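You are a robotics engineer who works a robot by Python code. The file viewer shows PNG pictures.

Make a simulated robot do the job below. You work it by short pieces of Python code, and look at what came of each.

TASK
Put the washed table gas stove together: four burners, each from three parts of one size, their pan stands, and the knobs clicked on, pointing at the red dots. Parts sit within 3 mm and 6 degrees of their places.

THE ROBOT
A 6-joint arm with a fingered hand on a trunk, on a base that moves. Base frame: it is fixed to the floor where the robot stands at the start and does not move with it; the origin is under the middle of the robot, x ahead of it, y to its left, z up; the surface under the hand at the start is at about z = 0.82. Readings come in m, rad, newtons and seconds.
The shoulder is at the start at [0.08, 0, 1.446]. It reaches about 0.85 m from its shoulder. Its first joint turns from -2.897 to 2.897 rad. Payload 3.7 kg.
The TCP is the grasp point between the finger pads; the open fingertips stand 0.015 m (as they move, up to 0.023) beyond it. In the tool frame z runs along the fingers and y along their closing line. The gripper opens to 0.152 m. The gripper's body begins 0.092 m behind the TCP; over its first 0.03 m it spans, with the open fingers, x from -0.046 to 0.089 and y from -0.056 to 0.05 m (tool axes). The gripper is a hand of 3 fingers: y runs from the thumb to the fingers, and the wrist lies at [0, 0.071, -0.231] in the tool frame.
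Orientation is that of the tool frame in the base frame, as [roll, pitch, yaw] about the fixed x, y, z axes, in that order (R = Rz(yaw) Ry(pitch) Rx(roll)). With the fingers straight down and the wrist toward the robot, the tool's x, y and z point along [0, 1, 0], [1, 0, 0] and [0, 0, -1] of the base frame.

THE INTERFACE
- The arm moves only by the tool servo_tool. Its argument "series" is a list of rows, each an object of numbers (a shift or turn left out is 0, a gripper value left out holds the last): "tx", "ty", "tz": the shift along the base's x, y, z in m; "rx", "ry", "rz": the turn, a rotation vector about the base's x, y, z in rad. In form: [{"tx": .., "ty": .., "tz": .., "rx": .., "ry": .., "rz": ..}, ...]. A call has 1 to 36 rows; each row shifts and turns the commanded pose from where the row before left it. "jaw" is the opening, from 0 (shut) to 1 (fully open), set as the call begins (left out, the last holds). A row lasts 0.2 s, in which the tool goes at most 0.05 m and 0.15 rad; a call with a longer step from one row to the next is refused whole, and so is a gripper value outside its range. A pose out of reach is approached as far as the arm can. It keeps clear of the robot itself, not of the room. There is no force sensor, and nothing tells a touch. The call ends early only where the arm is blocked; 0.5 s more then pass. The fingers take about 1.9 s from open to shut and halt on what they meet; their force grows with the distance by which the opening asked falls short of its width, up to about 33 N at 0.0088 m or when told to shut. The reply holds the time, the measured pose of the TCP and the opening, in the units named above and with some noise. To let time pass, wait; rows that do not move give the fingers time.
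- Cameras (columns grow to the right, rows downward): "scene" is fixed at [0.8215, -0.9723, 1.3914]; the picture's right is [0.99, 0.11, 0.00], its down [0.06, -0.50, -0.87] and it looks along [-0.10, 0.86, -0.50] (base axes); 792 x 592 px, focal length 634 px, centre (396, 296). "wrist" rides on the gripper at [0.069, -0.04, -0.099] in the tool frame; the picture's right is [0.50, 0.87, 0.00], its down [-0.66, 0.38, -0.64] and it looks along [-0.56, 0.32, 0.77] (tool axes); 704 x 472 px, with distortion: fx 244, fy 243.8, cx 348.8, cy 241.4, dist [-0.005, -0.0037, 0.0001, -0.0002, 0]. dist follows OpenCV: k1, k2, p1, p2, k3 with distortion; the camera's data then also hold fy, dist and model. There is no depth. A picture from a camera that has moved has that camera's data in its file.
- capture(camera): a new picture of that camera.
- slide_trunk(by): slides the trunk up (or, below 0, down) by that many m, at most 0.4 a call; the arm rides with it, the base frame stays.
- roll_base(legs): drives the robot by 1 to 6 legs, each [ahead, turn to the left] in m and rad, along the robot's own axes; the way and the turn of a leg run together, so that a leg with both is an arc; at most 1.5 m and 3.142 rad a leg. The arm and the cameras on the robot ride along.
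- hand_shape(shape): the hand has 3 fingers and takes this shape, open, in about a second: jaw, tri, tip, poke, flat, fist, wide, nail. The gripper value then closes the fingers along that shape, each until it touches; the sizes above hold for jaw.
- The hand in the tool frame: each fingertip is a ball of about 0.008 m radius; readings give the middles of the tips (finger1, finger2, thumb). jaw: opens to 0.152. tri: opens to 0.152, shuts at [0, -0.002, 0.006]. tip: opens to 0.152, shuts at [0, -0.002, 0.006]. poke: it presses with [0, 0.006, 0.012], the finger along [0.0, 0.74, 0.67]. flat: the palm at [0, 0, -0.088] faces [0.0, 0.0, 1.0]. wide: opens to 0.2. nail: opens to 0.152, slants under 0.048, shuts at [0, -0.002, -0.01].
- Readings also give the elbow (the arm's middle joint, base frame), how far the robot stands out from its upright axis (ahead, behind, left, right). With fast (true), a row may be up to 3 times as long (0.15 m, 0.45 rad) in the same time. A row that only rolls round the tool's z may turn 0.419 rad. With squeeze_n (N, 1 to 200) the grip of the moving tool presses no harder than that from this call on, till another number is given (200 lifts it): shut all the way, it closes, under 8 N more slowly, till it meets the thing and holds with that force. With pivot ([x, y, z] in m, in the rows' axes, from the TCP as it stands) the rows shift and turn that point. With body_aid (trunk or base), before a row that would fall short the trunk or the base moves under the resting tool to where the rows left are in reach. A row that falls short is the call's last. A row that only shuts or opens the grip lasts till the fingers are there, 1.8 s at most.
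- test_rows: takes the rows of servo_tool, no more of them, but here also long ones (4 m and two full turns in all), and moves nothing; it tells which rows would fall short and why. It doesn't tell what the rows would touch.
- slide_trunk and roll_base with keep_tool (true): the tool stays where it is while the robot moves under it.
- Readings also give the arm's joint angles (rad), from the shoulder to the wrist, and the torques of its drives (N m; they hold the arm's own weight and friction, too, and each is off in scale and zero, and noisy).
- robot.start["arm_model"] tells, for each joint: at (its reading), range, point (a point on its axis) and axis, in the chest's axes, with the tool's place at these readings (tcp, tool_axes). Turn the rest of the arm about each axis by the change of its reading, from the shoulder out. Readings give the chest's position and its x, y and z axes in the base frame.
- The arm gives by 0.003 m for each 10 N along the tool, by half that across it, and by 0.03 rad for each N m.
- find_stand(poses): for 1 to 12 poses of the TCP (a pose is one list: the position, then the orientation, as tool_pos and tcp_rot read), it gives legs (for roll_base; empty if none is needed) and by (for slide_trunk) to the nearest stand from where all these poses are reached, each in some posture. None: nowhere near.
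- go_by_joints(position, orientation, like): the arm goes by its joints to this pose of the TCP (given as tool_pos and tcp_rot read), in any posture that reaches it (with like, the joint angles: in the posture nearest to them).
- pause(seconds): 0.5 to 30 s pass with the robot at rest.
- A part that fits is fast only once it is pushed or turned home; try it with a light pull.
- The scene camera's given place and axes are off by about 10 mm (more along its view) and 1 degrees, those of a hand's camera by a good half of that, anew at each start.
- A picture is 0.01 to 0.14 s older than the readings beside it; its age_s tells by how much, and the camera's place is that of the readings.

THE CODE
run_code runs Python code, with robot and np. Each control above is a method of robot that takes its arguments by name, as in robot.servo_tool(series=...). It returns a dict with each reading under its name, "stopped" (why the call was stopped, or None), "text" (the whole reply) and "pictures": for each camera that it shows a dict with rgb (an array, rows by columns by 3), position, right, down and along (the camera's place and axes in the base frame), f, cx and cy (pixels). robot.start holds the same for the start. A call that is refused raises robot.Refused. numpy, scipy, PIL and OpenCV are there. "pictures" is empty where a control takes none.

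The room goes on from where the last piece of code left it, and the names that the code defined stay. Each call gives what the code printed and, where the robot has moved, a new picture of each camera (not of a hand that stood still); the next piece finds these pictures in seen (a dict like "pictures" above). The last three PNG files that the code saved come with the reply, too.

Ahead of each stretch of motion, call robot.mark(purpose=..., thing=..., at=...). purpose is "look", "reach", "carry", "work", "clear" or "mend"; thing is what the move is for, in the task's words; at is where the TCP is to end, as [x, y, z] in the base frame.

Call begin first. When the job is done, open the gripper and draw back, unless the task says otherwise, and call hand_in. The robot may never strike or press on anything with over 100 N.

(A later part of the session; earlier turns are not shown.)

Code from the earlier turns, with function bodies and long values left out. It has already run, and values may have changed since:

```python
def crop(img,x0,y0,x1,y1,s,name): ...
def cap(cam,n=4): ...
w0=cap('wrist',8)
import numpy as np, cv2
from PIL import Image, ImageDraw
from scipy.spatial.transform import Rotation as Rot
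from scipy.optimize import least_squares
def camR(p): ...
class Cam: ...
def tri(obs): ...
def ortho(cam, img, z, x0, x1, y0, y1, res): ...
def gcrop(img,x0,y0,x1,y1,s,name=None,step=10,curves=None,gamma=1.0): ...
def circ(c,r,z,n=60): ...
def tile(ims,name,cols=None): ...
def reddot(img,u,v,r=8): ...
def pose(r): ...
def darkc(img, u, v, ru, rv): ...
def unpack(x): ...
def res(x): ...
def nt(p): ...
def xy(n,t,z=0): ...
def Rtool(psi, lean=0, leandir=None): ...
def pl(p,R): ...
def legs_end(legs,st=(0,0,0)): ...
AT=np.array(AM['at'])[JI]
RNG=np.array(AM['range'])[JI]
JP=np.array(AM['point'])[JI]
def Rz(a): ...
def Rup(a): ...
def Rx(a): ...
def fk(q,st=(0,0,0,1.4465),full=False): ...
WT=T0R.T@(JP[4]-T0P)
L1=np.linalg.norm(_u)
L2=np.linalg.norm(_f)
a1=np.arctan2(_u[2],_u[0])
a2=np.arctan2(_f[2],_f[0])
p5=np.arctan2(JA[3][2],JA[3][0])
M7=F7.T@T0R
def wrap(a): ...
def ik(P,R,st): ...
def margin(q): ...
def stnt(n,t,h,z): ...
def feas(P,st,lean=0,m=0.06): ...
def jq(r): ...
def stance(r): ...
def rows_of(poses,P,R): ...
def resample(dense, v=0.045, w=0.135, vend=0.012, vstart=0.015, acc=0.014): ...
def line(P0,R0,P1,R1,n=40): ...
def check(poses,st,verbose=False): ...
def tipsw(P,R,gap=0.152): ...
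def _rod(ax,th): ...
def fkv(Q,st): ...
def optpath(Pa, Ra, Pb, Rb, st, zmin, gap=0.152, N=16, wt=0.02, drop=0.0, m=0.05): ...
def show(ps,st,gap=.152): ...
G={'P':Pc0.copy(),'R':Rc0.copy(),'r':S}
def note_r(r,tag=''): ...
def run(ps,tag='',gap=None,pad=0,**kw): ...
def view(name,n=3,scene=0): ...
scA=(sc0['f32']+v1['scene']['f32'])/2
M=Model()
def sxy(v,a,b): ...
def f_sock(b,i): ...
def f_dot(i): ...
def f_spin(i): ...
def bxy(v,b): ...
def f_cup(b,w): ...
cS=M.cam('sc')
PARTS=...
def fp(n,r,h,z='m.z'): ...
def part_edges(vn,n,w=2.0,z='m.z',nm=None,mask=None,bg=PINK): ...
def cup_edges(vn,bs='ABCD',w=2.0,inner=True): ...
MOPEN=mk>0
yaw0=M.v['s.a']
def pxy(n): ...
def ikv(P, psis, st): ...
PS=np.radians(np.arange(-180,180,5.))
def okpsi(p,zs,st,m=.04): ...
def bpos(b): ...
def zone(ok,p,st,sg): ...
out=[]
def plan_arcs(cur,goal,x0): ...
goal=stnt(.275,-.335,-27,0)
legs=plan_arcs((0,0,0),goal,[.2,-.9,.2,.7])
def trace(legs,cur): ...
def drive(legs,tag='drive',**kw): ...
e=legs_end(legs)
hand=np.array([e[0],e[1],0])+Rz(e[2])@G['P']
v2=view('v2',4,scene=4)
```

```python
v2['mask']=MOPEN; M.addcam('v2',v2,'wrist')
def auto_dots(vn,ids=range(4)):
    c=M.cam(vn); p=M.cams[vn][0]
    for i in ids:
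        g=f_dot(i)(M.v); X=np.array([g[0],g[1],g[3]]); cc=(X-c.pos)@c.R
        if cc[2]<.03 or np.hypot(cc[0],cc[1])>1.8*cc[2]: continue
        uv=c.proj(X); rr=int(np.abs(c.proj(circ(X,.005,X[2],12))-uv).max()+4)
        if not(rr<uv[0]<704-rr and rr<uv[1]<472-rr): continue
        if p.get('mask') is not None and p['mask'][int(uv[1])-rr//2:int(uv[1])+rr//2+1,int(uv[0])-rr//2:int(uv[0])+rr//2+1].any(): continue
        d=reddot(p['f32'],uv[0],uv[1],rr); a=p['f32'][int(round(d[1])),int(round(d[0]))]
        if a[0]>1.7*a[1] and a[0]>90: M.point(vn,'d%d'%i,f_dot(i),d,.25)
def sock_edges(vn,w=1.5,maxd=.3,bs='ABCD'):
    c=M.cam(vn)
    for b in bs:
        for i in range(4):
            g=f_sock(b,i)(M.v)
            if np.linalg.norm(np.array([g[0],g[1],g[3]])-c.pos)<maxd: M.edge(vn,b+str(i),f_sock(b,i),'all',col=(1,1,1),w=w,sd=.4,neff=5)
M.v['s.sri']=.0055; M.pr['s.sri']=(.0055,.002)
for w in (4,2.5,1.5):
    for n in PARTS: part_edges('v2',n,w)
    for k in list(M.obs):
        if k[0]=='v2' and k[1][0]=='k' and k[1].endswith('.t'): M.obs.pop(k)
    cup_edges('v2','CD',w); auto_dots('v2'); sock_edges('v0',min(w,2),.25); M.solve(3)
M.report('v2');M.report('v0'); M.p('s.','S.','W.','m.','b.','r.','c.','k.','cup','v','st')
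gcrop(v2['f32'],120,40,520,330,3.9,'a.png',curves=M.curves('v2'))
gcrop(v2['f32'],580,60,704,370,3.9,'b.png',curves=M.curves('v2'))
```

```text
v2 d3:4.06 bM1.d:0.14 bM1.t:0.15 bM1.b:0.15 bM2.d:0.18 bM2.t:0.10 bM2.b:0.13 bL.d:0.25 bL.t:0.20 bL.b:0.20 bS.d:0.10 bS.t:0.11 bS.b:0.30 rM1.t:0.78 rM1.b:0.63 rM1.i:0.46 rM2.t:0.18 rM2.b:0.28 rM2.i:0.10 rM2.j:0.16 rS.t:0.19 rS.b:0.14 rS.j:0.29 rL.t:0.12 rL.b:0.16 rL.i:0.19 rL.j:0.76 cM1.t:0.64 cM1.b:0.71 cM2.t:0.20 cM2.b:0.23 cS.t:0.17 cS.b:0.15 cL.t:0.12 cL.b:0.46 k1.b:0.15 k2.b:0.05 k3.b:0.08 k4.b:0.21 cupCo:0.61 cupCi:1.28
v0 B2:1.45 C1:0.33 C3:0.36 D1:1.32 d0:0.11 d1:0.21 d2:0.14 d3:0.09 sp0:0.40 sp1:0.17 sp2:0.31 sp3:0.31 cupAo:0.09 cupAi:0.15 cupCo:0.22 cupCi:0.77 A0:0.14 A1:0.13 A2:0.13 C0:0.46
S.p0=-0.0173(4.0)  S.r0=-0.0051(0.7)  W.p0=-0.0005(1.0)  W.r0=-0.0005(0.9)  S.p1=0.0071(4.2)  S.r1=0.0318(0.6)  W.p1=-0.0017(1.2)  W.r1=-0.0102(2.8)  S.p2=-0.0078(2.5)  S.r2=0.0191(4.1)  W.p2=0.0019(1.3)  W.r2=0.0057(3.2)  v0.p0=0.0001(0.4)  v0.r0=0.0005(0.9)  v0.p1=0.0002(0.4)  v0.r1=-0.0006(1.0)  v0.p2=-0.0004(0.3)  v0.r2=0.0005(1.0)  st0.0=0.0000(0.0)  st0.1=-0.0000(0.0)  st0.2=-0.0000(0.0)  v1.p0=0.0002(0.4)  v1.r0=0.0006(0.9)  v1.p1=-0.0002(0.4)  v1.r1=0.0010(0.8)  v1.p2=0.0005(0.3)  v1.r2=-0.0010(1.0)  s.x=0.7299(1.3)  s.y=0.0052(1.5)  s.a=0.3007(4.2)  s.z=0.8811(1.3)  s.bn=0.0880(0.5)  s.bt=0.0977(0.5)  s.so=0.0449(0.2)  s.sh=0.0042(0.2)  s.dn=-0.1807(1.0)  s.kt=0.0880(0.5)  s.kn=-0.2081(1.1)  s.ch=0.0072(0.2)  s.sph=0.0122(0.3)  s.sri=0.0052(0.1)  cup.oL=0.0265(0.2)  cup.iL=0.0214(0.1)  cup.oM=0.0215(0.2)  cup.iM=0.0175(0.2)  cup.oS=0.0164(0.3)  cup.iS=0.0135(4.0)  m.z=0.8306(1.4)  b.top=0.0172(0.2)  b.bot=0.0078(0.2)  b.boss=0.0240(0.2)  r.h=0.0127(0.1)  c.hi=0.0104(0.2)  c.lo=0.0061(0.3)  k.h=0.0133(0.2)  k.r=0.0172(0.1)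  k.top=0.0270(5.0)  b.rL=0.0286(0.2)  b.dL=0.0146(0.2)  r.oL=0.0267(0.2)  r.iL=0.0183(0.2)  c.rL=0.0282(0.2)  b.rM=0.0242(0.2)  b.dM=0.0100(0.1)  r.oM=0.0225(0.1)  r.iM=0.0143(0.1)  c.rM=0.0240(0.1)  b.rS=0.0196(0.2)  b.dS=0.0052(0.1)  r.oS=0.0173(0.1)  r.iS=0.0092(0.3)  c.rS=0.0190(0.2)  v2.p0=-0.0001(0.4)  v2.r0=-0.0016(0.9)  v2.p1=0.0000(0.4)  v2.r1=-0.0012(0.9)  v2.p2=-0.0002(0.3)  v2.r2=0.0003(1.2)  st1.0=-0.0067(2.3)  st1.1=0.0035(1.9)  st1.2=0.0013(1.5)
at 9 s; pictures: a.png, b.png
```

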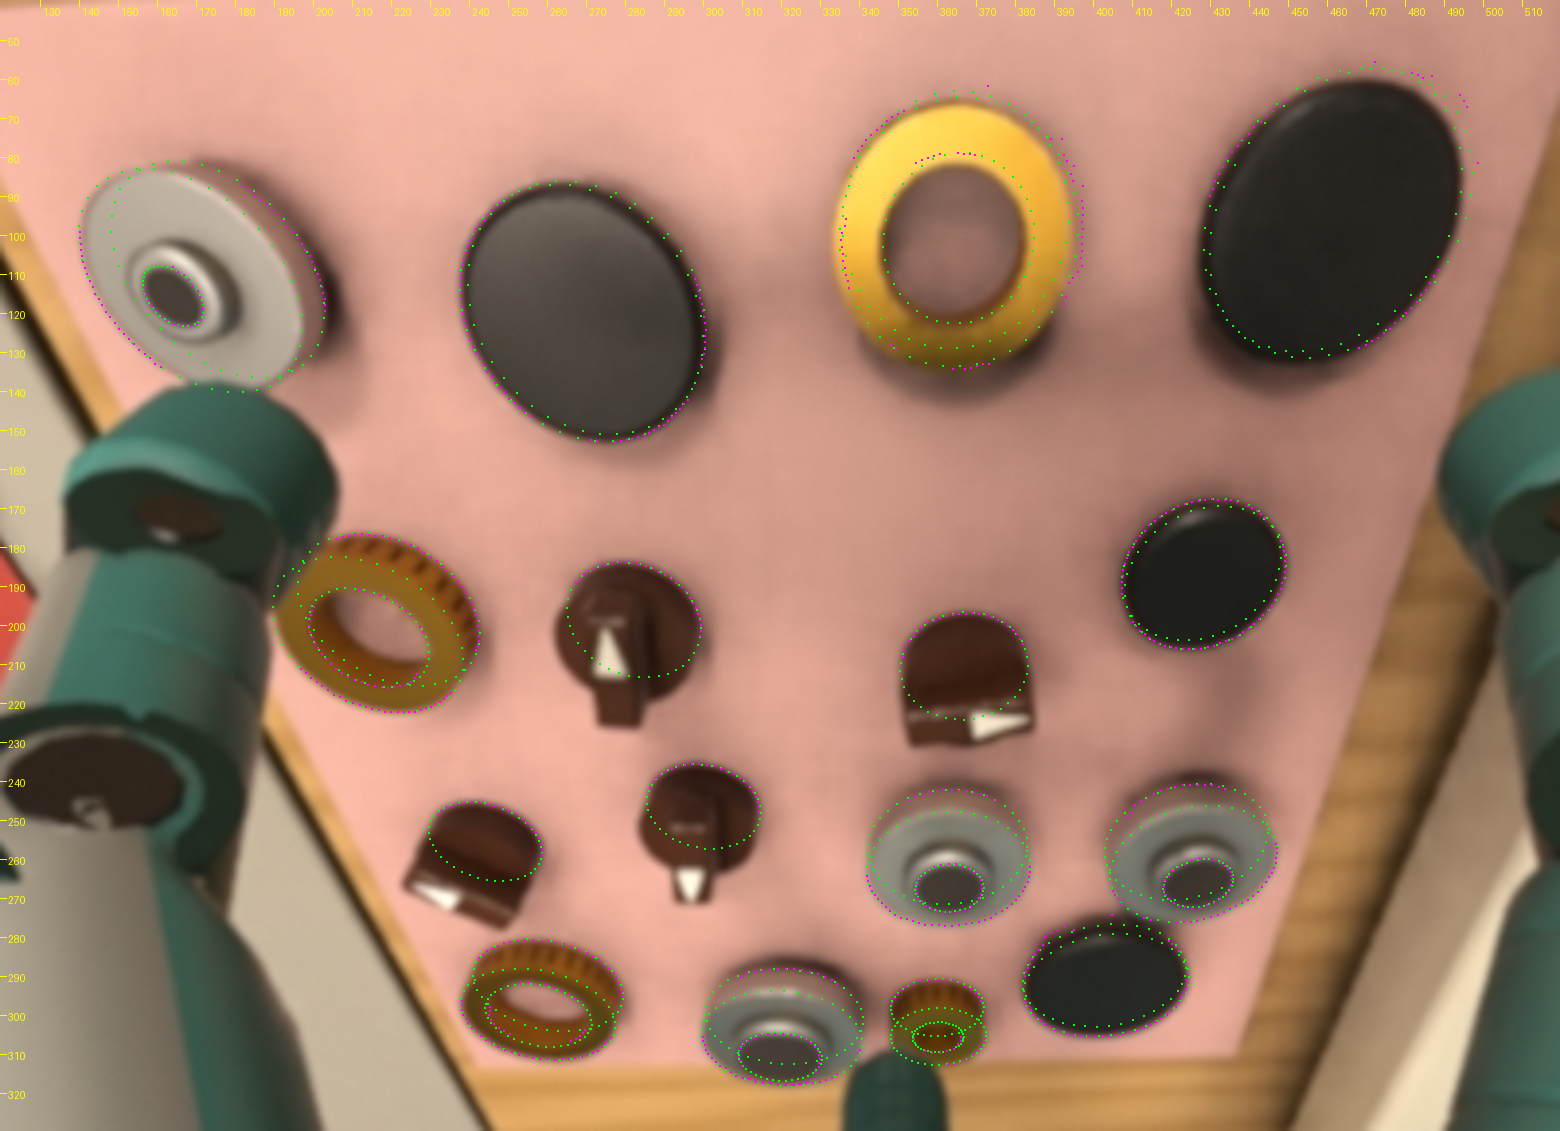

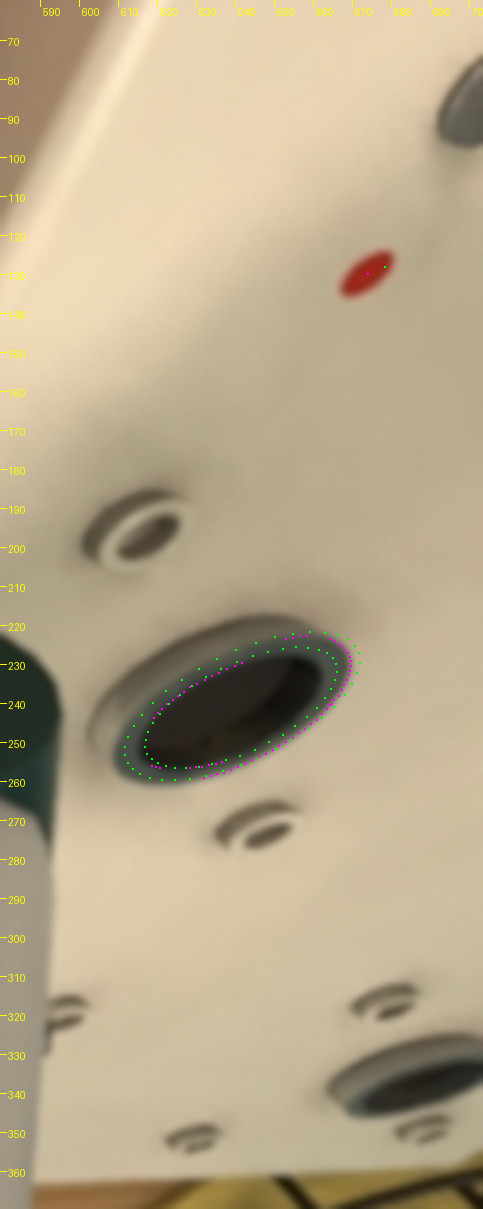

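```python
def dropk(vn):
    for k in list(M.obs):
        if k[0]==vn and k[1][0]=='k' and k[1].endswith('.t'): M.obs.pop(k)
for k in [('v0','B2'),('v0','D1'),('v0','C0'),('v0','cupCi'),('v1','rL.j')]: M.obs.pop(k,None)
M.v['cup.iM']=.0167
for w in (6,5,4,3,2,1.5):
    for n in PARTS: part_edges('v2',n,w if n in('rM1','cM1','cM2') else min(w,2))
    dropk('v2'); cup_edges('v2','C',min(w,3),inner=w<3); auto_dots('v2'); M.solve(4)
M.report(); M.p('s.','S.','W.','m.','b.','r.','c.','k.','cup','v','st')
gcrop(v2['f32'],120,40,520,330,3.9,'a.png',curves=M.curves('v2'))
gcrop(v2['f32'],580,60,704,370,3.9,'b.png',curves=M.curves('v2'))
```

```text
sc A0:0.26 A1:0.21 A2:0.17 A3:0.16 B0:0.06 B1:0.32 B2:0.32 B3:0.12 C0:0.31 C1:0.13 C2:0.19 C3:0.08 D0:0.03 D1:0.05 D2:0.28 D3:0.12 d0:0.16 d1:0.11 d2:0.17 d3:0.07 tip00:0.62 tip01:0.49 tip02:1.30 sp0:0.15 sp1:0.16 sp2:0.19 sp3:0.15 bM1.d:0.14 bM1.t:0.13 bM1.b:0.14 bM2.d:0.12 bM2.t:0.09 bM2.b:0.09 bL.d:0.13 bL.t:0.12 bL.b:0.16 bS.d:0.07 bS.t:0.11 bS.b:0.12 rM1.t:0.07 rM1.b:0.08 rM1.i:0.09 rM1.j:0.15 rM2.t:0.08 rM2.b:0.13 rM2.i:0.11 rM2.j:0.24 rS.t:0.09 rS.b:0.13 rS.j:0.17 rL.t:0.12 rL.b:0.12 rL.i:0.12 rL.j:0.31 cM1.t:0.04 cM1.b:0.10 cM2.t:0.11 cM2.b:0.22 cS.t:0.11 cS.b:0.10 cL.t:0.05 k1.b:0.08 k1.t:0.29 k2.b:0.11 k2.t:0.31 k3.b:0.15 k3.t:0.53 k4.b:0.09 k4.t:0.17 cupAo:0.25 cupBo:0.18 cupCo:0.11 cupDo:0.21
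v0 C1:0.35 C3:0.40 d0:0.07 d1:0.17 d2:0.10 d3:0.19 sp0:0.51 sp1:0.12 sp2:0.25 sp3:0.14 cupAo:0.08 cupAi:0.21 cupCo:0.12 A0:0.13 A1:0.25 A2:0.17
v1 d3:0.10 d0:0.16 C2:0.29 C0:0.24 C3:0.52 C1:0.43 A0:0.12 A1:0.21 sp3:0.29 sp0:0.08 rM1.t:0.09 rM1.b:0.16 rM1.j:0.16 rM2.t:0.29 rM2.b:0.13 cM2.t:0.23 k2.b:0.15 k3.b:0.10 rL.t:0.10 rL.b:0.13 cupAo:0.13 cupCo:0.11
v2 d3:0.24 bM1.d:0.13 bM1.t:0.12 bM1.b:0.13 bM2.d:0.14 bM2.t:0.12 bM2.b:0.01 bL.d:0.39 bL.t:0.18 bL.b:0.24 bS.d:0.12 bS.t:0.02 bS.b:0.26 rM1.t:0.55 rM1.b:0.30 rM1.j:0.13 rM2.t:0.11 rM2.b:0.13 rM2.i:0.01 rM2.j:0.14 rS.t:0.12 rS.b:0.12 rS.j:0.13 rL.t:0.11 rL.b:0.14 rL.i:0.18 rL.j:0.73 cM1.t:0.12 cM1.b:0.13 cM2.t:0.13 cM2.b:0.10 cS.t:0.02 cS.b:0.13 cL.t:0.12 cL.b:0.22 k1.b:0.13 k2.b:0.13 k3.b:0.12 k4.b:0.13 cupCo:0.10 cupCi:0.13
S.p0=-0.0180(4.0)  S.r0=-0.0038(0.7)  W.p0=0.0002(1.0)  W.r0=-0.0009(0.9)  S.p1=0.0010(4.1)  S.r1=0.0282(0.6)  W.p1=-0.0030(1.2)  W.r1=-0.0091(2.7)  S.p2=-0.0056(2.4)  S.r2=0.0184(4.1)  W.p2=0.0000(1.3)  W.r2=0.0053(3.2)  v0.p0=0.0001(0.4)  v0.r0=0.0001(0.9)  v0.p1=0.0001(0.4)  v0.r1=-0.0002(1.0)  v0.p2=-0.0005(0.3)  v0.r2=0.0002(1.0)  st0.0=0.0000(0.0)  st0.1=-0.0000(0.0)  st0.2=-0.0000(0.0)  v1.p0=0.0002(0.4)  v1.r0=0.0020(0.9)  v1.p1=-0.0002(0.4)  v1.r1=0.0007(0.8)  v1.p2=0.0003(0.3)  v1.r2=-0.0007(1.0)  s.x=0.7313(1.3)  s.y=0.0072(1.5)  s.a=0.3019(4.1)  s.z=0.8802(1.3)  s.bn=0.0887(0.5)  s.bt=0.0985(0.5)  s.so=0.0453(0.2)  s.sh=0.0047(0.2)  s.dn=-0.1821(0.9)  s.kt=0.0887(0.5)  s.kn=-0.2097(1.1)  s.ch=0.0074(0.2)  s.sph=0.0124(0.3)  s.sri=0.0052(0.1)  cup.oL=0.0268(0.2)  cup.iL=0.0216(0.1)  cup.oM=0.0220(0.2)  cup.iM=0.0169(0.2)  cup.oS=0.0170(0.3)  cup.iS=0.0135(4.0)  m.z=0.8291(1.4)  b.top=0.0172(0.2)  b.bot=0.0075(0.2)  b.boss=0.0239(0.2)  r.h=0.0128(0.1)  c.hi=0.0103(0.2)  c.lo=0.0059(0.3)  k.h=0.0129(0.2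)  k.r=0.0174(0.1)  k.top=0.0270(5.0)  b.rL=0.0289(0.2)  b.dL=0.0147(0.2)  r.oL=0.0270(0.2)  r.iL=0.0185(0.2)  c.rL=0.0283(0.2)  b.rM=0.0245(0.2)  b.dM=0.0101(0.1)  r.oM=0.0227(0.1)  r.iM=0.0143(0.1)  c.rM=0.0241(0.1)  b.rS=0.0198(0.1)  b.dS=0.0052(0.1)  r.oS=0.0175(0.1)  r.iS=0.0094(0.3)  c.rS=0.0191(0.2)  v2.p0=-0.0001(0.4)  v2.r0=-0.0023(0.9)  v2.p1=0.0000(0.4)  v2.r1=-0.0006(0.9)  v2.p2=0.0001(0.3)  v2.r2=0.0003(1.2)  st1.0=-0.0052(2.3)  st1.1=0.0028(1.9)  st1.2=0.0020(1.5)
at 9 s; pictures: a.png, b.png
```

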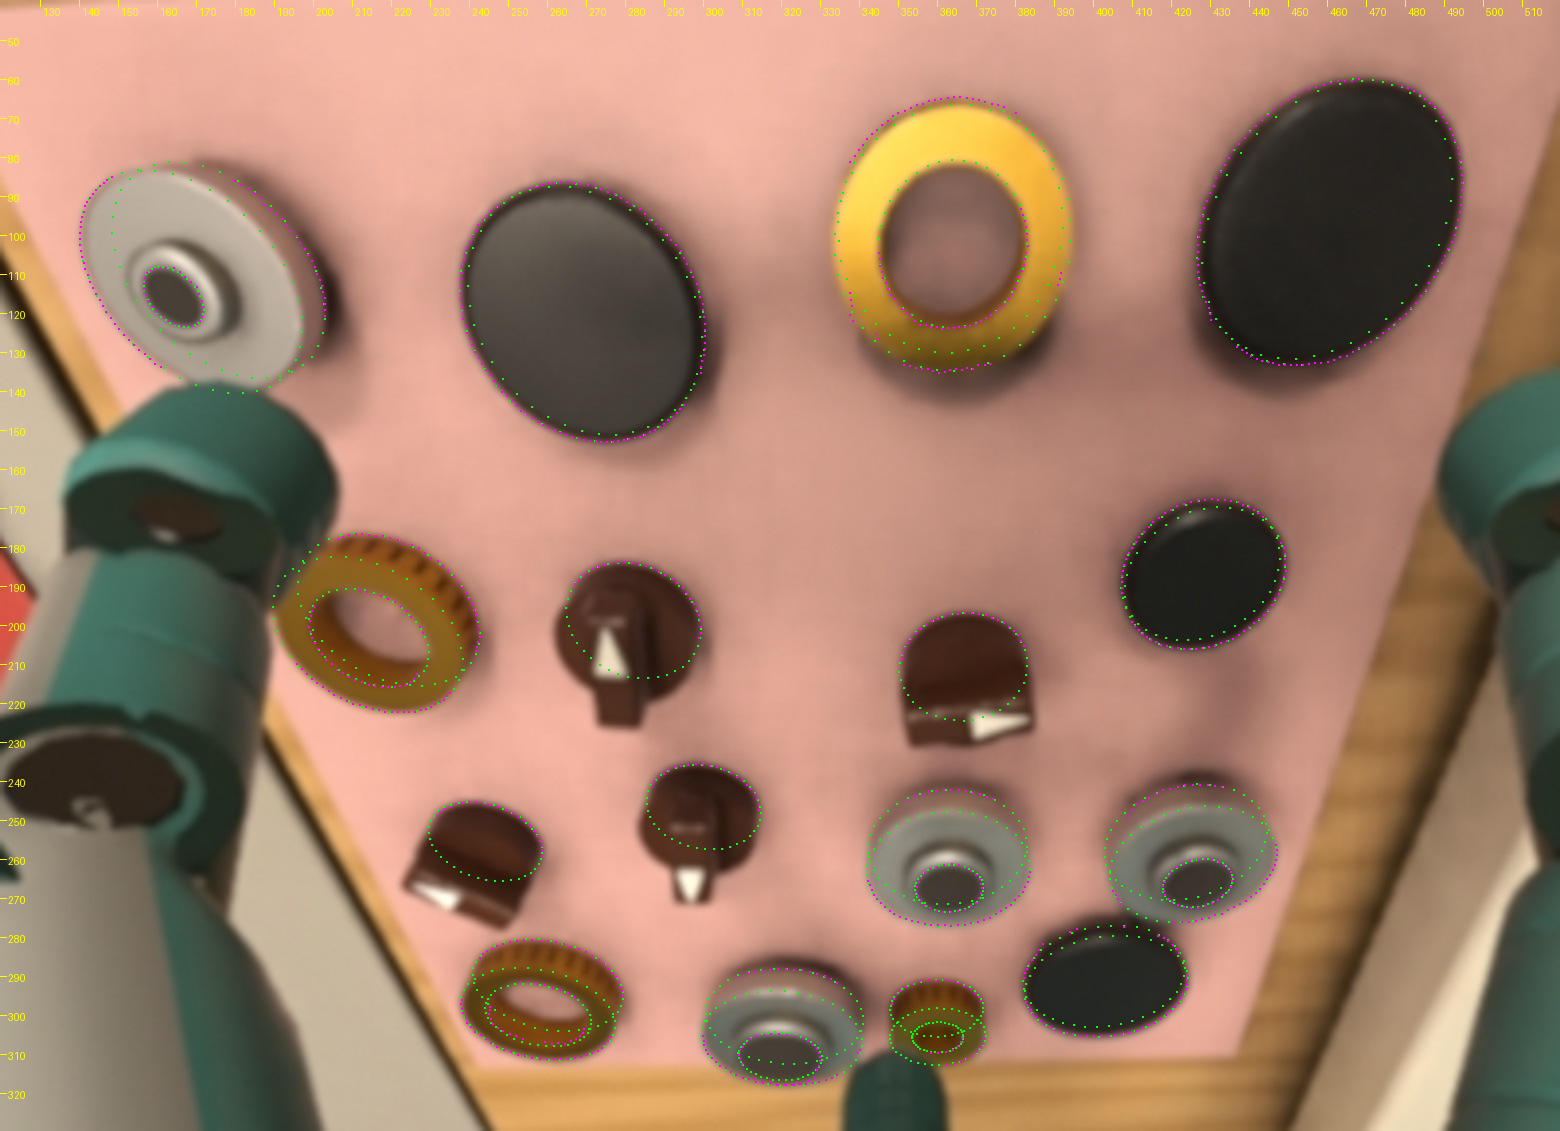

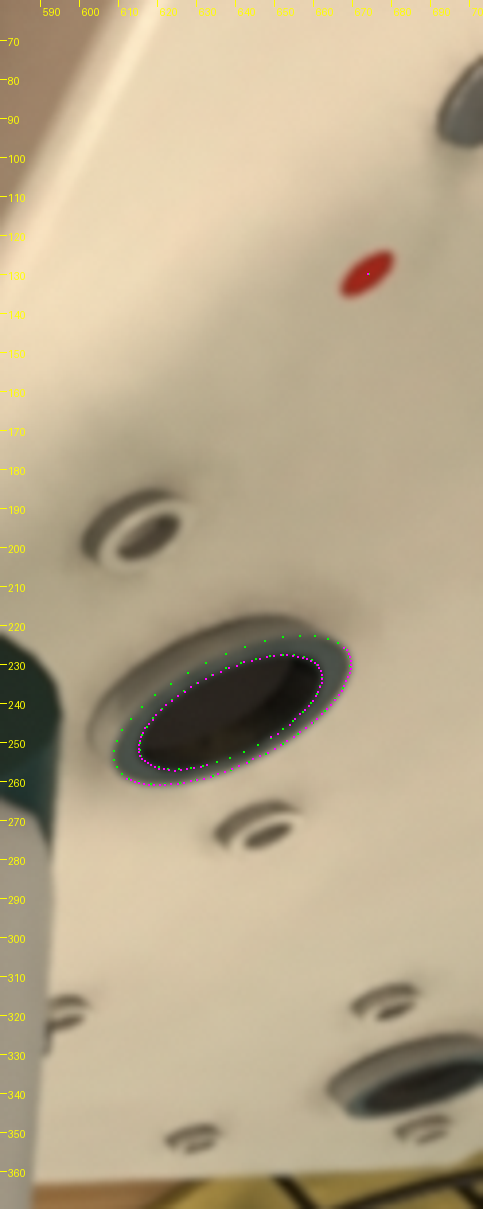

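```python
def w2r(X,k=None):
    # model frame -> frame of the readings at this stand
    k=G['stand'] if k is None else k
    a=M.vec('st%d.'%k); c=np.array([.65,-.1,0]); return Rz(-a[2])@(np.asarray(X,float)-c-[a[0],a[1],0])+c
def prad(n): return M.v['k.r'] if n[0]=='k' else M.v[{'b':'b.r','r':'r.o','c':'c.r'}[n[0]]+n[1]]
ONMAT=set(PARTS)
def clearance(n,psi,left,pre=.006):
    p=pxy(n); rr=prad(n)+.008+pre; cl=9
    for a in (60,-60,180):
        f=p+rr*np.array([np.cos(psi+np.radians(a)),np.sin(psi+np.radians(a)),0])
        for m_ in left:
            if m_!=n: cl=min(cl,np.linalg.norm(f-pxy(m_))-prad(m_)-.0105)
        cl=min(cl,-.412-nt(f)[1]-.022)
    return cl
ST=stance(G['r']); ST=(ST[0],ST[1],ST[2],1.4455)
order=['bM1','bM2','bL','bS','rM1','rM2','rL','rS','cM1','cM2','cL','cS']
left=set(PARTS)
for n in order:
    ok=zone(okpsi(pxy(n),(.845,.88,.93),ST),pxy(n),ST,1)
    print(n,' '.join('%d:%d'%(round(np.degrees(a)),1e3*clearance(n,a+yaw0,left)) for a in PS[ok])); left.discard(n)
for b in 'ABCD':
    ok=zone(okpsi(bpos(b),(.905,.96),ST),bpos(b),ST,1); print(b,np.degrees(PS[ok]).round())
print(cS.onz((303,346),.878),nt(cS.onz((303,346),.878)))
```

```text
bM1 70:-1 75:1 80:0 85:0 90:0 95:0 100:0 105:2 110:4 115:6 120:7 125:5 130:4 135:1 140:-1 145:-3 150:-5
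bM2 55:15 60:13 65:11 70:10 75:9 80:9 85:6 90:3 95:0 100:-1 105:-3 110:-4 115:-4 120:-4 125:-3 130:-1 135:0 140:3
bL 60:5 65:9 70:8 75:7 80:7 85:7 90:7 95:9 100:10 105:7 110:3 115:0 120:-3 125:-7 130:-10 135:-12 140:-14
bS 20:4 25:4 30:5 35:6 40:7 45:9 50:11 55:13 60:14 65:14 70:15 75:16 80:18 85:19 90:21 95:20 100:17 105:14
rM1 45:4 50:5 55:8 60:10 65:13 70:12 75:10 80:8 85:6 90:5 95:5 100:4 105:5 110:6 115:7 120:9
rM2 25:0 30:0 35:0 40:1 45:3 50:6 55:8 60:11 65:14 70:17 75:20 80:22 85:24 90:24 95:21 100:18 105:14 110:11 115:8
rL 85:18 90:15 95:12 100:9 105:7 110:5 115:4 120:4 125:4 130:5
rS 45:-6 50:-6 55:-6 60:-6 65:-5 70:-3 75:-1 80:0 85:2 90:4 95:7 100:9 105:12 110:15 115:14 120:11 125:8 130:6 135:3 140:1 145:0
cM1 65:8 70:10 75:12 80:14 85:17 90:20 95:17 100:14 105:12 110:10 115:8 120:6 125:4 130:3 135:2
cM2 35:13 40:12 45:10 50:10 55:10 60:10 65:11 70:12 75:14 80:17 85:19 90:22 95:25 100:28 105:32 110:35
cL 60:21 65:23 70:26 75:28 80:31 85:34 90:37 95:34 100:31 105:28 110:26 115:23 120:21 125:20 130:18 135:17 140:16 145:16 150:16
cS 70:21 75:18 80:15 85:13 90:10 95:8 100:6 105:5 110:4 115:3 120:3 125:4 130:5 135:6 140:8
A [-180. -175. -170. -165. -160. -155. -150. -145.  140.  145.  150.  155.  160.  165.  170.  175.]
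B [-180. -175. -170. -165. -160.  115.  120.  125.  130.  135.  140.  145.  150.  155.  160.  165.  170.  175.]
C [-180.  115.  120.  125.  130.  135.  140.  145.  150.  155.  160.  165.  170.  175.]
D [ 90.  95. 100. 105. 110. 115. 120. 125. 130. 135. 140. 145. 150. 155. 160. 165. 170. 175.]
[ 0.5613 -0.2563  0.878 ] [ 0.4605 -0.4107]
at 9 s; pictures: none, as the robot has not moved
```

```python
def bez(Pa,Ra,Pb,Rb,ha=0.,hb=0.,n=80):
    # smooth path that leaves upward by about ha and arrives from above by about hb
    f=np.linspace(0,1,n)[:,None]; z=np.array([0,0,1.])
    C=[Pa,Pa+z*ha,Pb+z*hb,Pb]
    if ha==0: C[1]=Pa+(C[2]-Pa)/3
    if hb==0: C[2]=Pb+(C[1]-Pb)/3
    p=(1-f)**3*C[0]+3*f*(1-f)**2*C[1]+3*f*f*(1-f)*C[2]+f**3*C[3]
    s=np.r_[0,np.cumsum(np.linalg.norm(np.diff(p[:,:2],axis=0),axis=1))]; s=s/s[-1] if s[-1]>1e-4 else f[:,0]
    pa,pb=[np.arctan2(R[1,1],R[0,1]) for R in (Ra,Rb)]; w=Rot.from_matrix(Rb@Ra.T).as_rotvec()
    return [(p[i],Rot.from_rotvec(w*s[i]).as_matrix()@Ra) for i in range(n)]
def RT(psi): return Rtool(yaw0+np.radians(psi))
def at(P): return [round(float(v),4) for v in P]
n='bM2'; Rg=RT(62); Ph=w2r(pxy(n)+[0,0,.89])
ps=resample(bez(G['P'],G['R'],Ph,Rg,0,.04)); print(len(ps),check(ps,ST))
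robot.mark(purpose='reach',thing='medium burner base',at=at(Ph-[0,0,.036]))
r=run(ps,'hover',gap=2*prad(n)+.016); print(r['fingertips'])
v3=view('v3',3,scene=4)
```

```text
5 (np.float64(0.097), np.float64(0.495))
hover t 10.3 stopped None nt [ 0.6765 -0.5496] z 0.8902 err mm [1.5 3.2 0.2] rot mrad [-2.9 -1.5 -6.8] gap 0.0875 chest z 1.446
[[0.0401, 0.0233, 0.008], [-0.0399, 0.023, 0.0075], [-0.0002, -0.0544, 0.0073]]
at 11 s; pictures: scene, wrist
```

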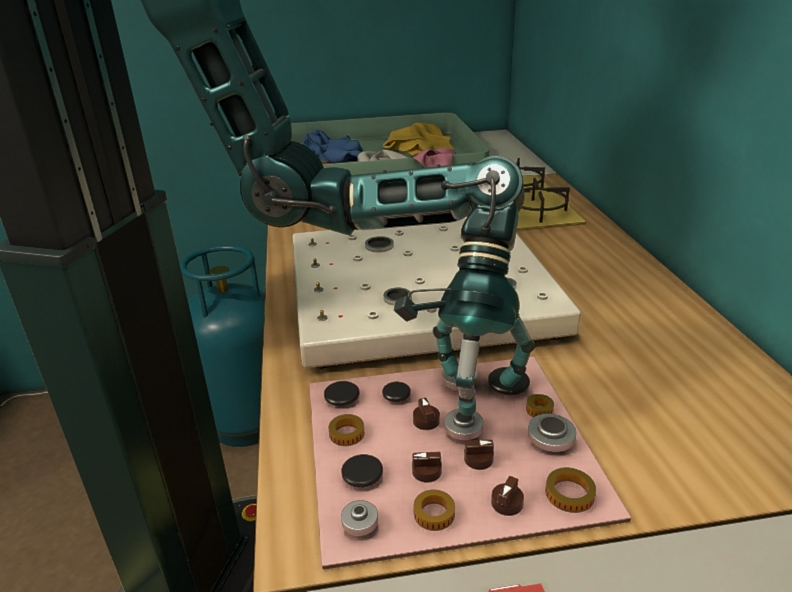

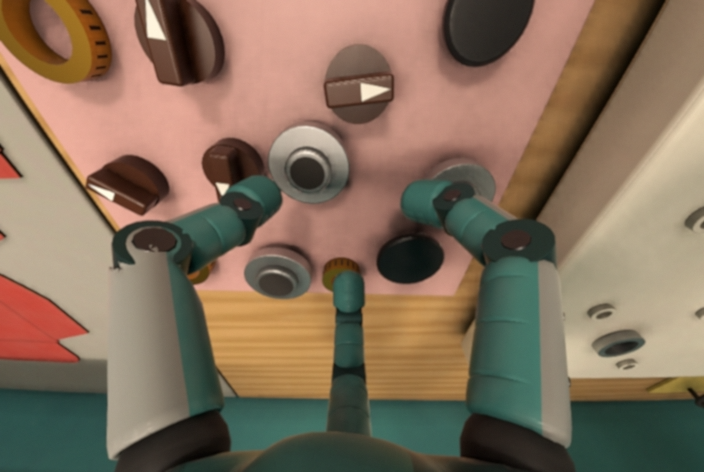

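```python
def handmask(gap,rd=None):
    # rough mask of the fingers in the wrist picture for an opening
    if gap>.14: return MOPEN
    mk=np.zeros((472,704),np.uint8); r=gap/2+.008
    Rm=camR({'right':[0.50,0.866,0.0],'down':[-0.661,0.383,-0.644],'along':[-0.559,0.321,0.765]}); c=Cam(w0,np.array([.069,-.04,-.099])+Rm@M.vec('W.p'),Rm@Rot.from_rotvec(M.vec('W.r')).as_matrix())
    for a,kn,rt in ((30,(520,240),(515,430)),(150,(349,350),(349,430)),(270,(155,240),(165,430))):
        u=np.array([np.cos(np.radians(a)),np.sin(np.radians(a)),0]); tp=c.proj(u*r+[0,0,.006]); md=c.proj(u*(r+.007)+[0,0,-.008]); rp=20 if a==150 else 31
        P_=lambda x:(int(x[0]),int(x[1]))
        cv2.line(mk,P_(tp),P_(md),1,2*rp-4); cv2.line(mk,P_(md),P_(kn),1,2*rp); cv2.line(mk,P_(kn),P_(rt),1,2*rp+(10 if a==150 else 70))
    cv2.fillPoly(mk,[np.array([(180,472),(250,450),(349,425),(450,450),(500,472)],np.int32)],1)
    return mk>0
v3['mask']=handmask(.065); M.addcam('v3',v3,'wrist')
s3=dict(v3['scene'])
im=v3['f32'].copy(); im[v3['mask']]*=.6; Image.fromarray(im.astype(np.uint8)).resize((1408,944)).save('b.png')
tile([gcrop(v2['scene']['f32'],400,350,600,480,3.9),gcrop(s3['f32'],400,350,600,480,3.9),gcrop(np.abs(s3['f32']-scA)*3,400,350,600,480,3.9)],'a.png',2)
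print(v3['position'],G['r']['tool_pos'])
```

```text
[ 0.7327 -0.3503  0.9896] [0.8087, -0.3252, 0.8902]
at 11 s; pictures: b.png, a.png
```

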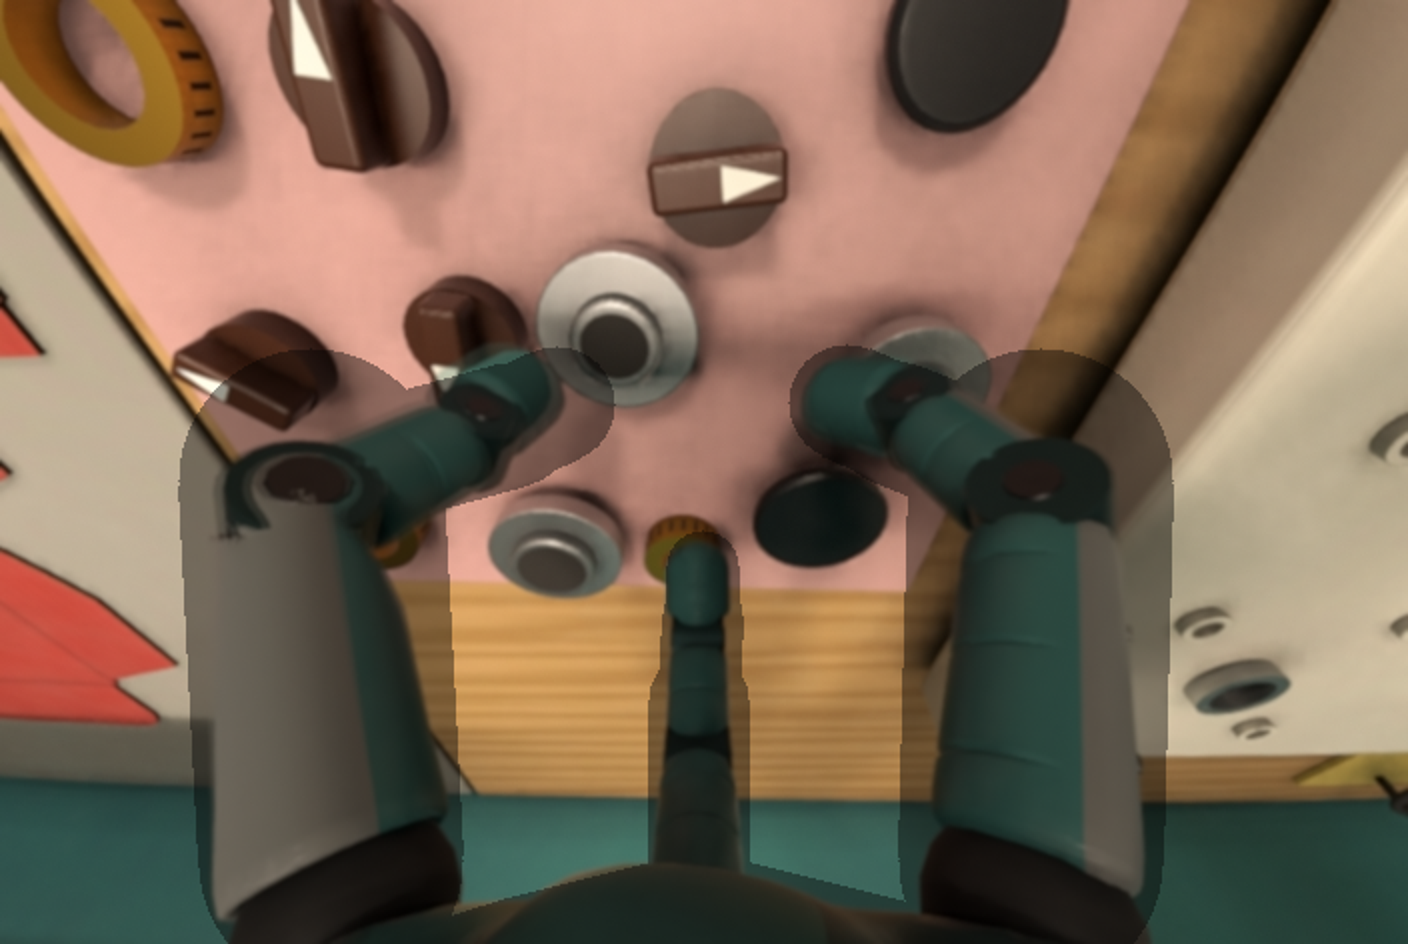

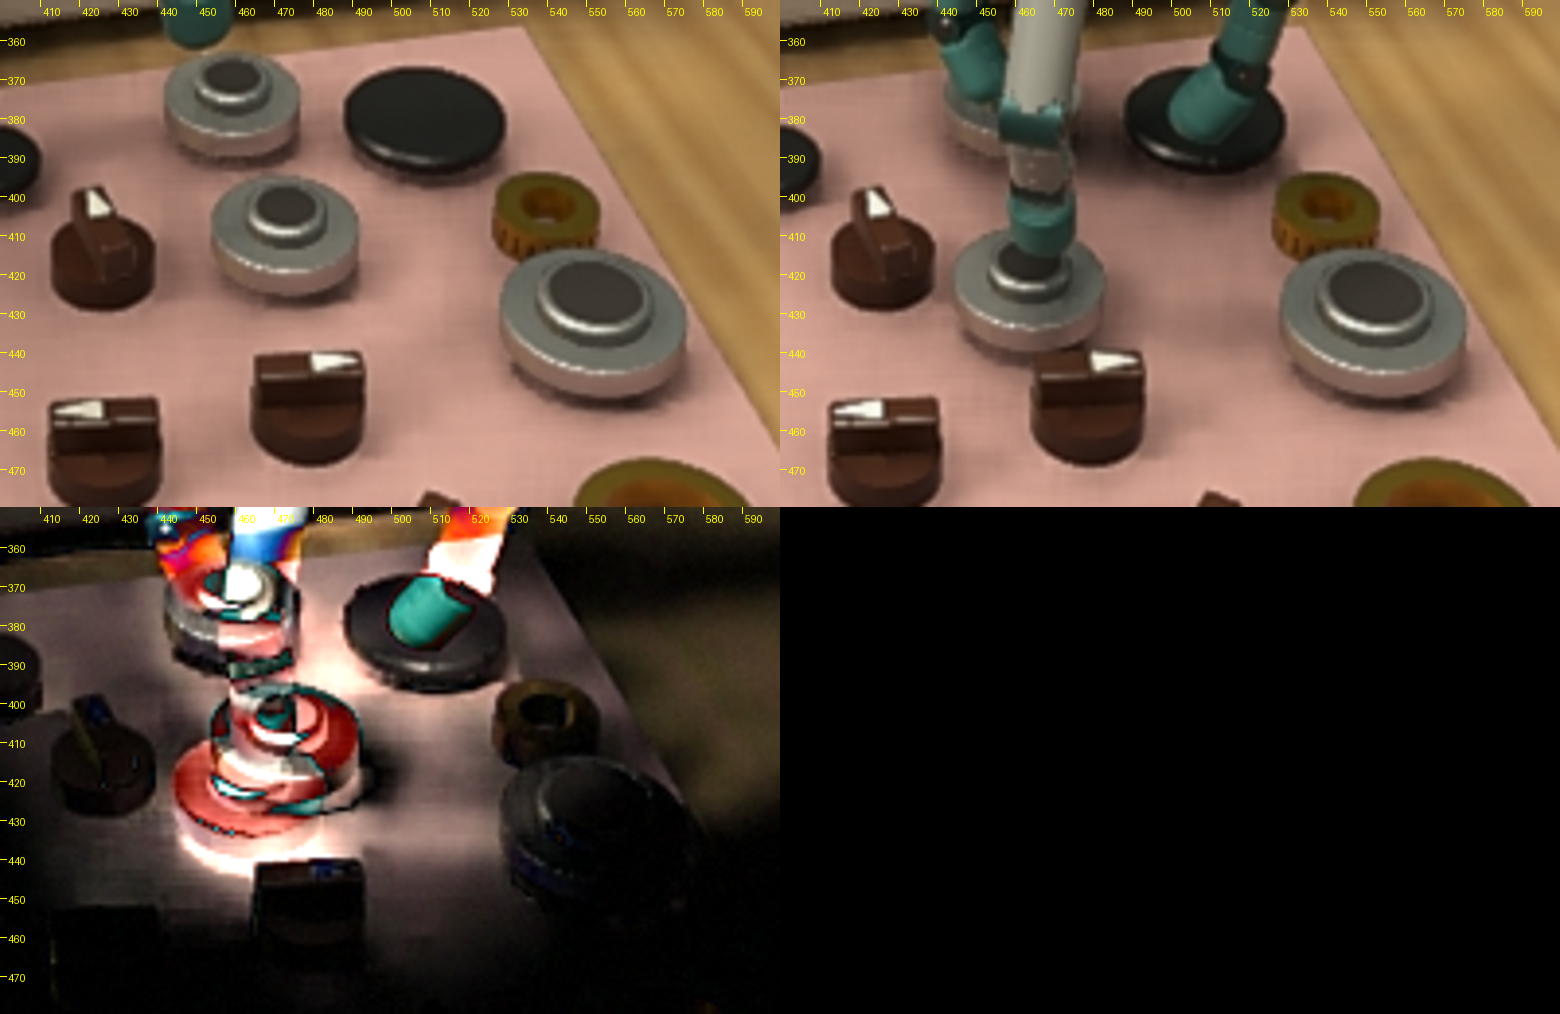

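```python
r=robot.pause(seconds=0.5); note_r(r,'settled'); print(r['fingertips']); v3['read']=G['r']
M.addcam('s3',s3,'scene')
X=M.cam('v3').onz((308,169),M.v['m.z']+M.v['b.boss']); M.add('bM3.x',X[0],.02); M.add('bM3.y',X[1],.02); PARTS['bM3']=None; ONMAT.add('bM3'); ONMAT.discard('bM2')
for w in (4,3,2,1.5):
    for n in ONMAT: part_edges('v3',n,w)
    part_edges('s3','bM3',min(w,2),mask=lambda X,uv:~((uv[:,0]>456)&(uv[:,0]<478)&(uv[:,1]<417)))
    dropk('v3'); cup_edges('v3','D',min(w,2),inner=False); M.solve(4)
M.report('v3');M.report('s3'); M.p('s.','S.','W.','m.','b.','r.','c.','k.','cup','v3','st')
gcrop(v3['f32'],0,0,704,380,2.2,'a.png',curves=M.curves('v3'))
print(nt(pxy('bM3')),nt(pxy('bM2')))
ok=zone(okpsi(pxy('bM3'),(.845,.88,.93),ST),pxy('bM3'),ST,1)
print(' '.join('%d:%d'%(round(np.degrees(a)),1e3*clearance('bM3',a+yaw0,ONMAT)) for a in PS[ok]))
```

```text
settled t 11.2 stopped None nt [ 0.676  -0.5497] z 0.8903 err mm [1.  2.9 0.3] rot mrad [-1.3 -3.8 -6.8] gap 0.0632 chest z 1.446
[[0.0346, 0.02, 0.0057], [-0.0346, 0.0198, 0.0059], [0.0, -0.0403, 0.0061]]
v3 k2.b:0.11 bL.d:0.24 bL.t:0.02 bL.b:0.13 rS.t:0.11 rS.b:0.13 bM3.d:0.11 bM3.t:0.25 bM3.b:0.21 rM2.t:0.13 rM2.b:0.36 rM2.i:0.26 rM2.j:0.51 bM1.t:0.10 bM1.b:0.23 k1.b:0.12 cS.t:0.12 cS.b:0.56 cL.t:0.12 cL.b:0.25 k4.b:0.14 k3.b:0.13 cupDo:0.12
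s3 bM3.d:0.38 bM3.t:0.13 bM3.b:0.12
S.p0=-0.0151(2.9)  S.r0=-0.0035(0.6)  W.p0=0.0011(0.8)  W.r0=-0.0011(0.8)  S.p1=-0.0052(2.7)  S.r1=0.0285(0.5)  W.p1=-0.0041(1.0)  W.r1=-0.0088(2.0)  S.p2=-0.0028(1.8)  S.r2=0.0190(3.1)  W.p2=-0.0016(1.0)  W.r2=0.0049(2.4)  st0.0=0.0000(0.0)  st0.1=0.0000(0.0)  st0.2=-0.0000(0.0)  s.x=0.7329(0.9)  s.y=0.0087(1.0)  s.a=0.3023(3.1)  s.z=0.8793(1.2)  s.bn=0.0894(0.3)  s.bt=0.0993(0.3)  s.so=0.0456(0.2)  s.sh=0.0047(0.2)  s.dn=-0.1836(0.6)  s.kt=0.0895(0.3)  s.kn=-0.2114(0.7)  s.ch=0.0075(0.2)  s.sph=0.0125(0.3)  s.sri=0.0053(0.1)  cup.oL=0.0271(0.1)  cup.iL=0.0218(0.1)  cup.oM=0.0221(0.1)  cup.iM=0.0171(0.2)  cup.oS=0.0173(0.2)  cup.iS=0.0135(4.0)  m.z=0.8276(1.2)  b.top=0.0173(0.2)  b.bot=0.0078(0.2)  b.boss=0.0241(0.1)  r.h=0.0130(0.1)  c.hi=0.0104(0.1)  c.lo=0.0061(0.3)  k.h=0.0128(0.2)  k.r=0.0177(0.1)  k.top=0.0270(5.0)  b.rL=0.0292(0.2)  b.dL=0.0149(0.1)  r.oL=0.0272(0.1)  r.iL=0.0187(0.1)  c.rL=0.0286(0.1)  b.rM=0.0249(0.1)  b.dM=0.0102(0.1)  r.oM=0.0229(0.1)  r.iM=0.0145(0.1)  c.rM=0.0244(0.1)  b.rS=0.0200(0.1)  b.dS=0.0052(0.1)  r.oS=0.0177(0.1)  r.iS=0.0095(0.3)  c.rS=0.0194(0.1)  st1.0=-0.0025(1.6)  st1.1=0.0008(1.5)  st1.2=0.0020(1.3)  v3.p0=-0.0003(0.3)  v3.r0=0.0003(0.8)  v3.p1=-0.0001(0.4)  v3.r1=-0.0008(0.9)  v3.p2=0.0006(0.3)  v3.r2=-0.0001(0.9)
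[ 0.6538 -0.5733] [ 0.6725 -0.5495]
50:2 55:0 60:-4 65:-7 70:-10 75:-12 80:-14 85:-15 90:-14 95:-15 100:-15 105:-13 110:-11 115:-8 120:-5 125:-2 130:0 135:4
at 11 s; pictures: scene, wrist, a.png
```

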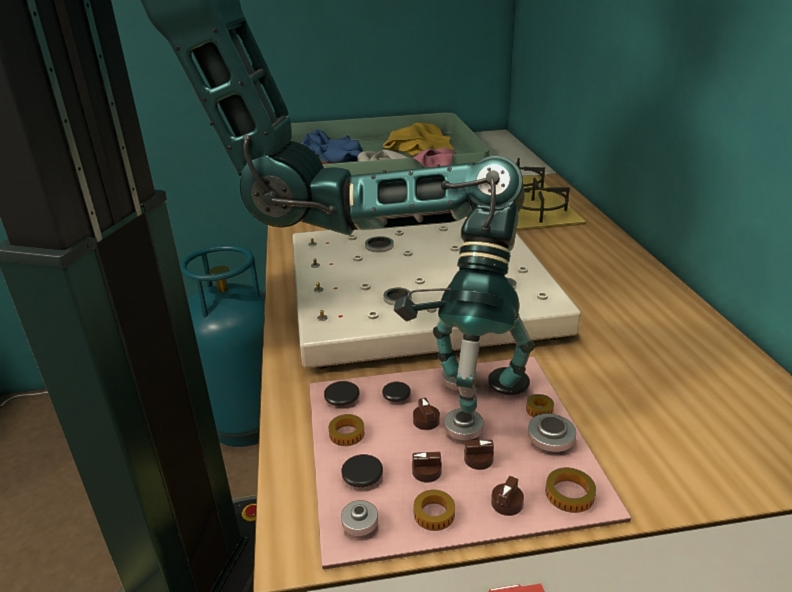

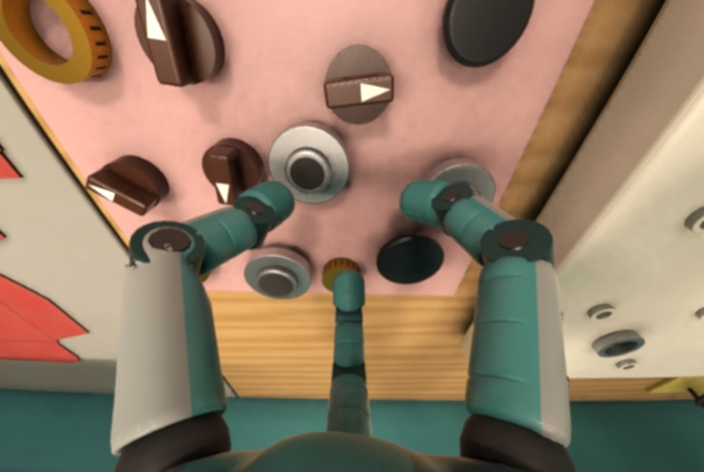

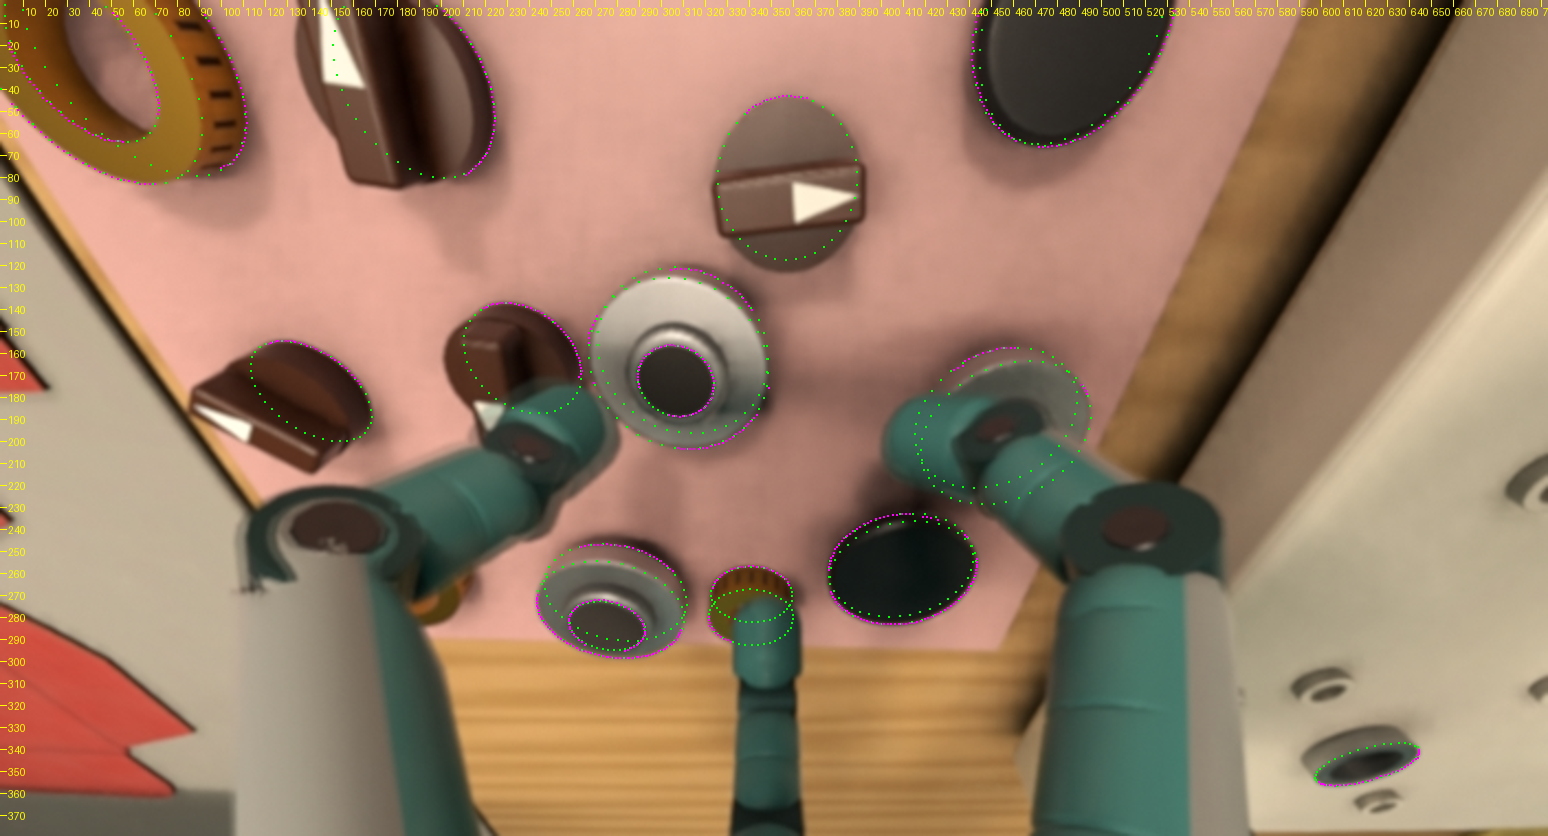

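```python
RM=camR({'right':[0.5004,0.8658,0.0015],'down':[-0.6613,0.3839,-0.6444],'along':[-0.5587,0.3210,0.7647]}); TM=np.array([.069,-.04,-.099])
def toolcam(): return Cam(w0,TM+RM@M.vec('W.p'),RM@Rot.from_rotvec(M.vec('W.r')).as_matrix())
tc=toolcam()
for nm,a,uvs in (('f1 open',30,[(527,169),(549,239)]),('f1 .063',30,[(453,194),(515,239)]),('th open',270,[(165,171),(144,239)]),('th .063',270,[(252,207),(166,239)])):
    u=np.array([np.cos(np.radians(a)),np.sin(np.radians(a)),0]); l=np.array([-u[1],u[0],0]); l*=np.sign(l@tc.pos)
    for uv in uvs:
        d=tc.ray(uv); X=tc.pos+d*((.0095-tc.pos@l)/(d@l)); print(nm,'rho %.4f z %.4f'%(X@u,X[2]))
```

```text
f1 open rho 0.0786 z -0.0150
f1 open rho 0.0677 z -0.0473
f1 .063 rho 0.0537 z -0.0105
f1 .063 rho 0.0611 z -0.0433
th open rho 0.0801 z -0.0165
th open rho 0.0690 z -0.0474
th .063 rho 0.0493 z -0.0160
th .063 rho 0.0648 z -0.0450
at 11 s; pictures: none, as the robot has not moved
```

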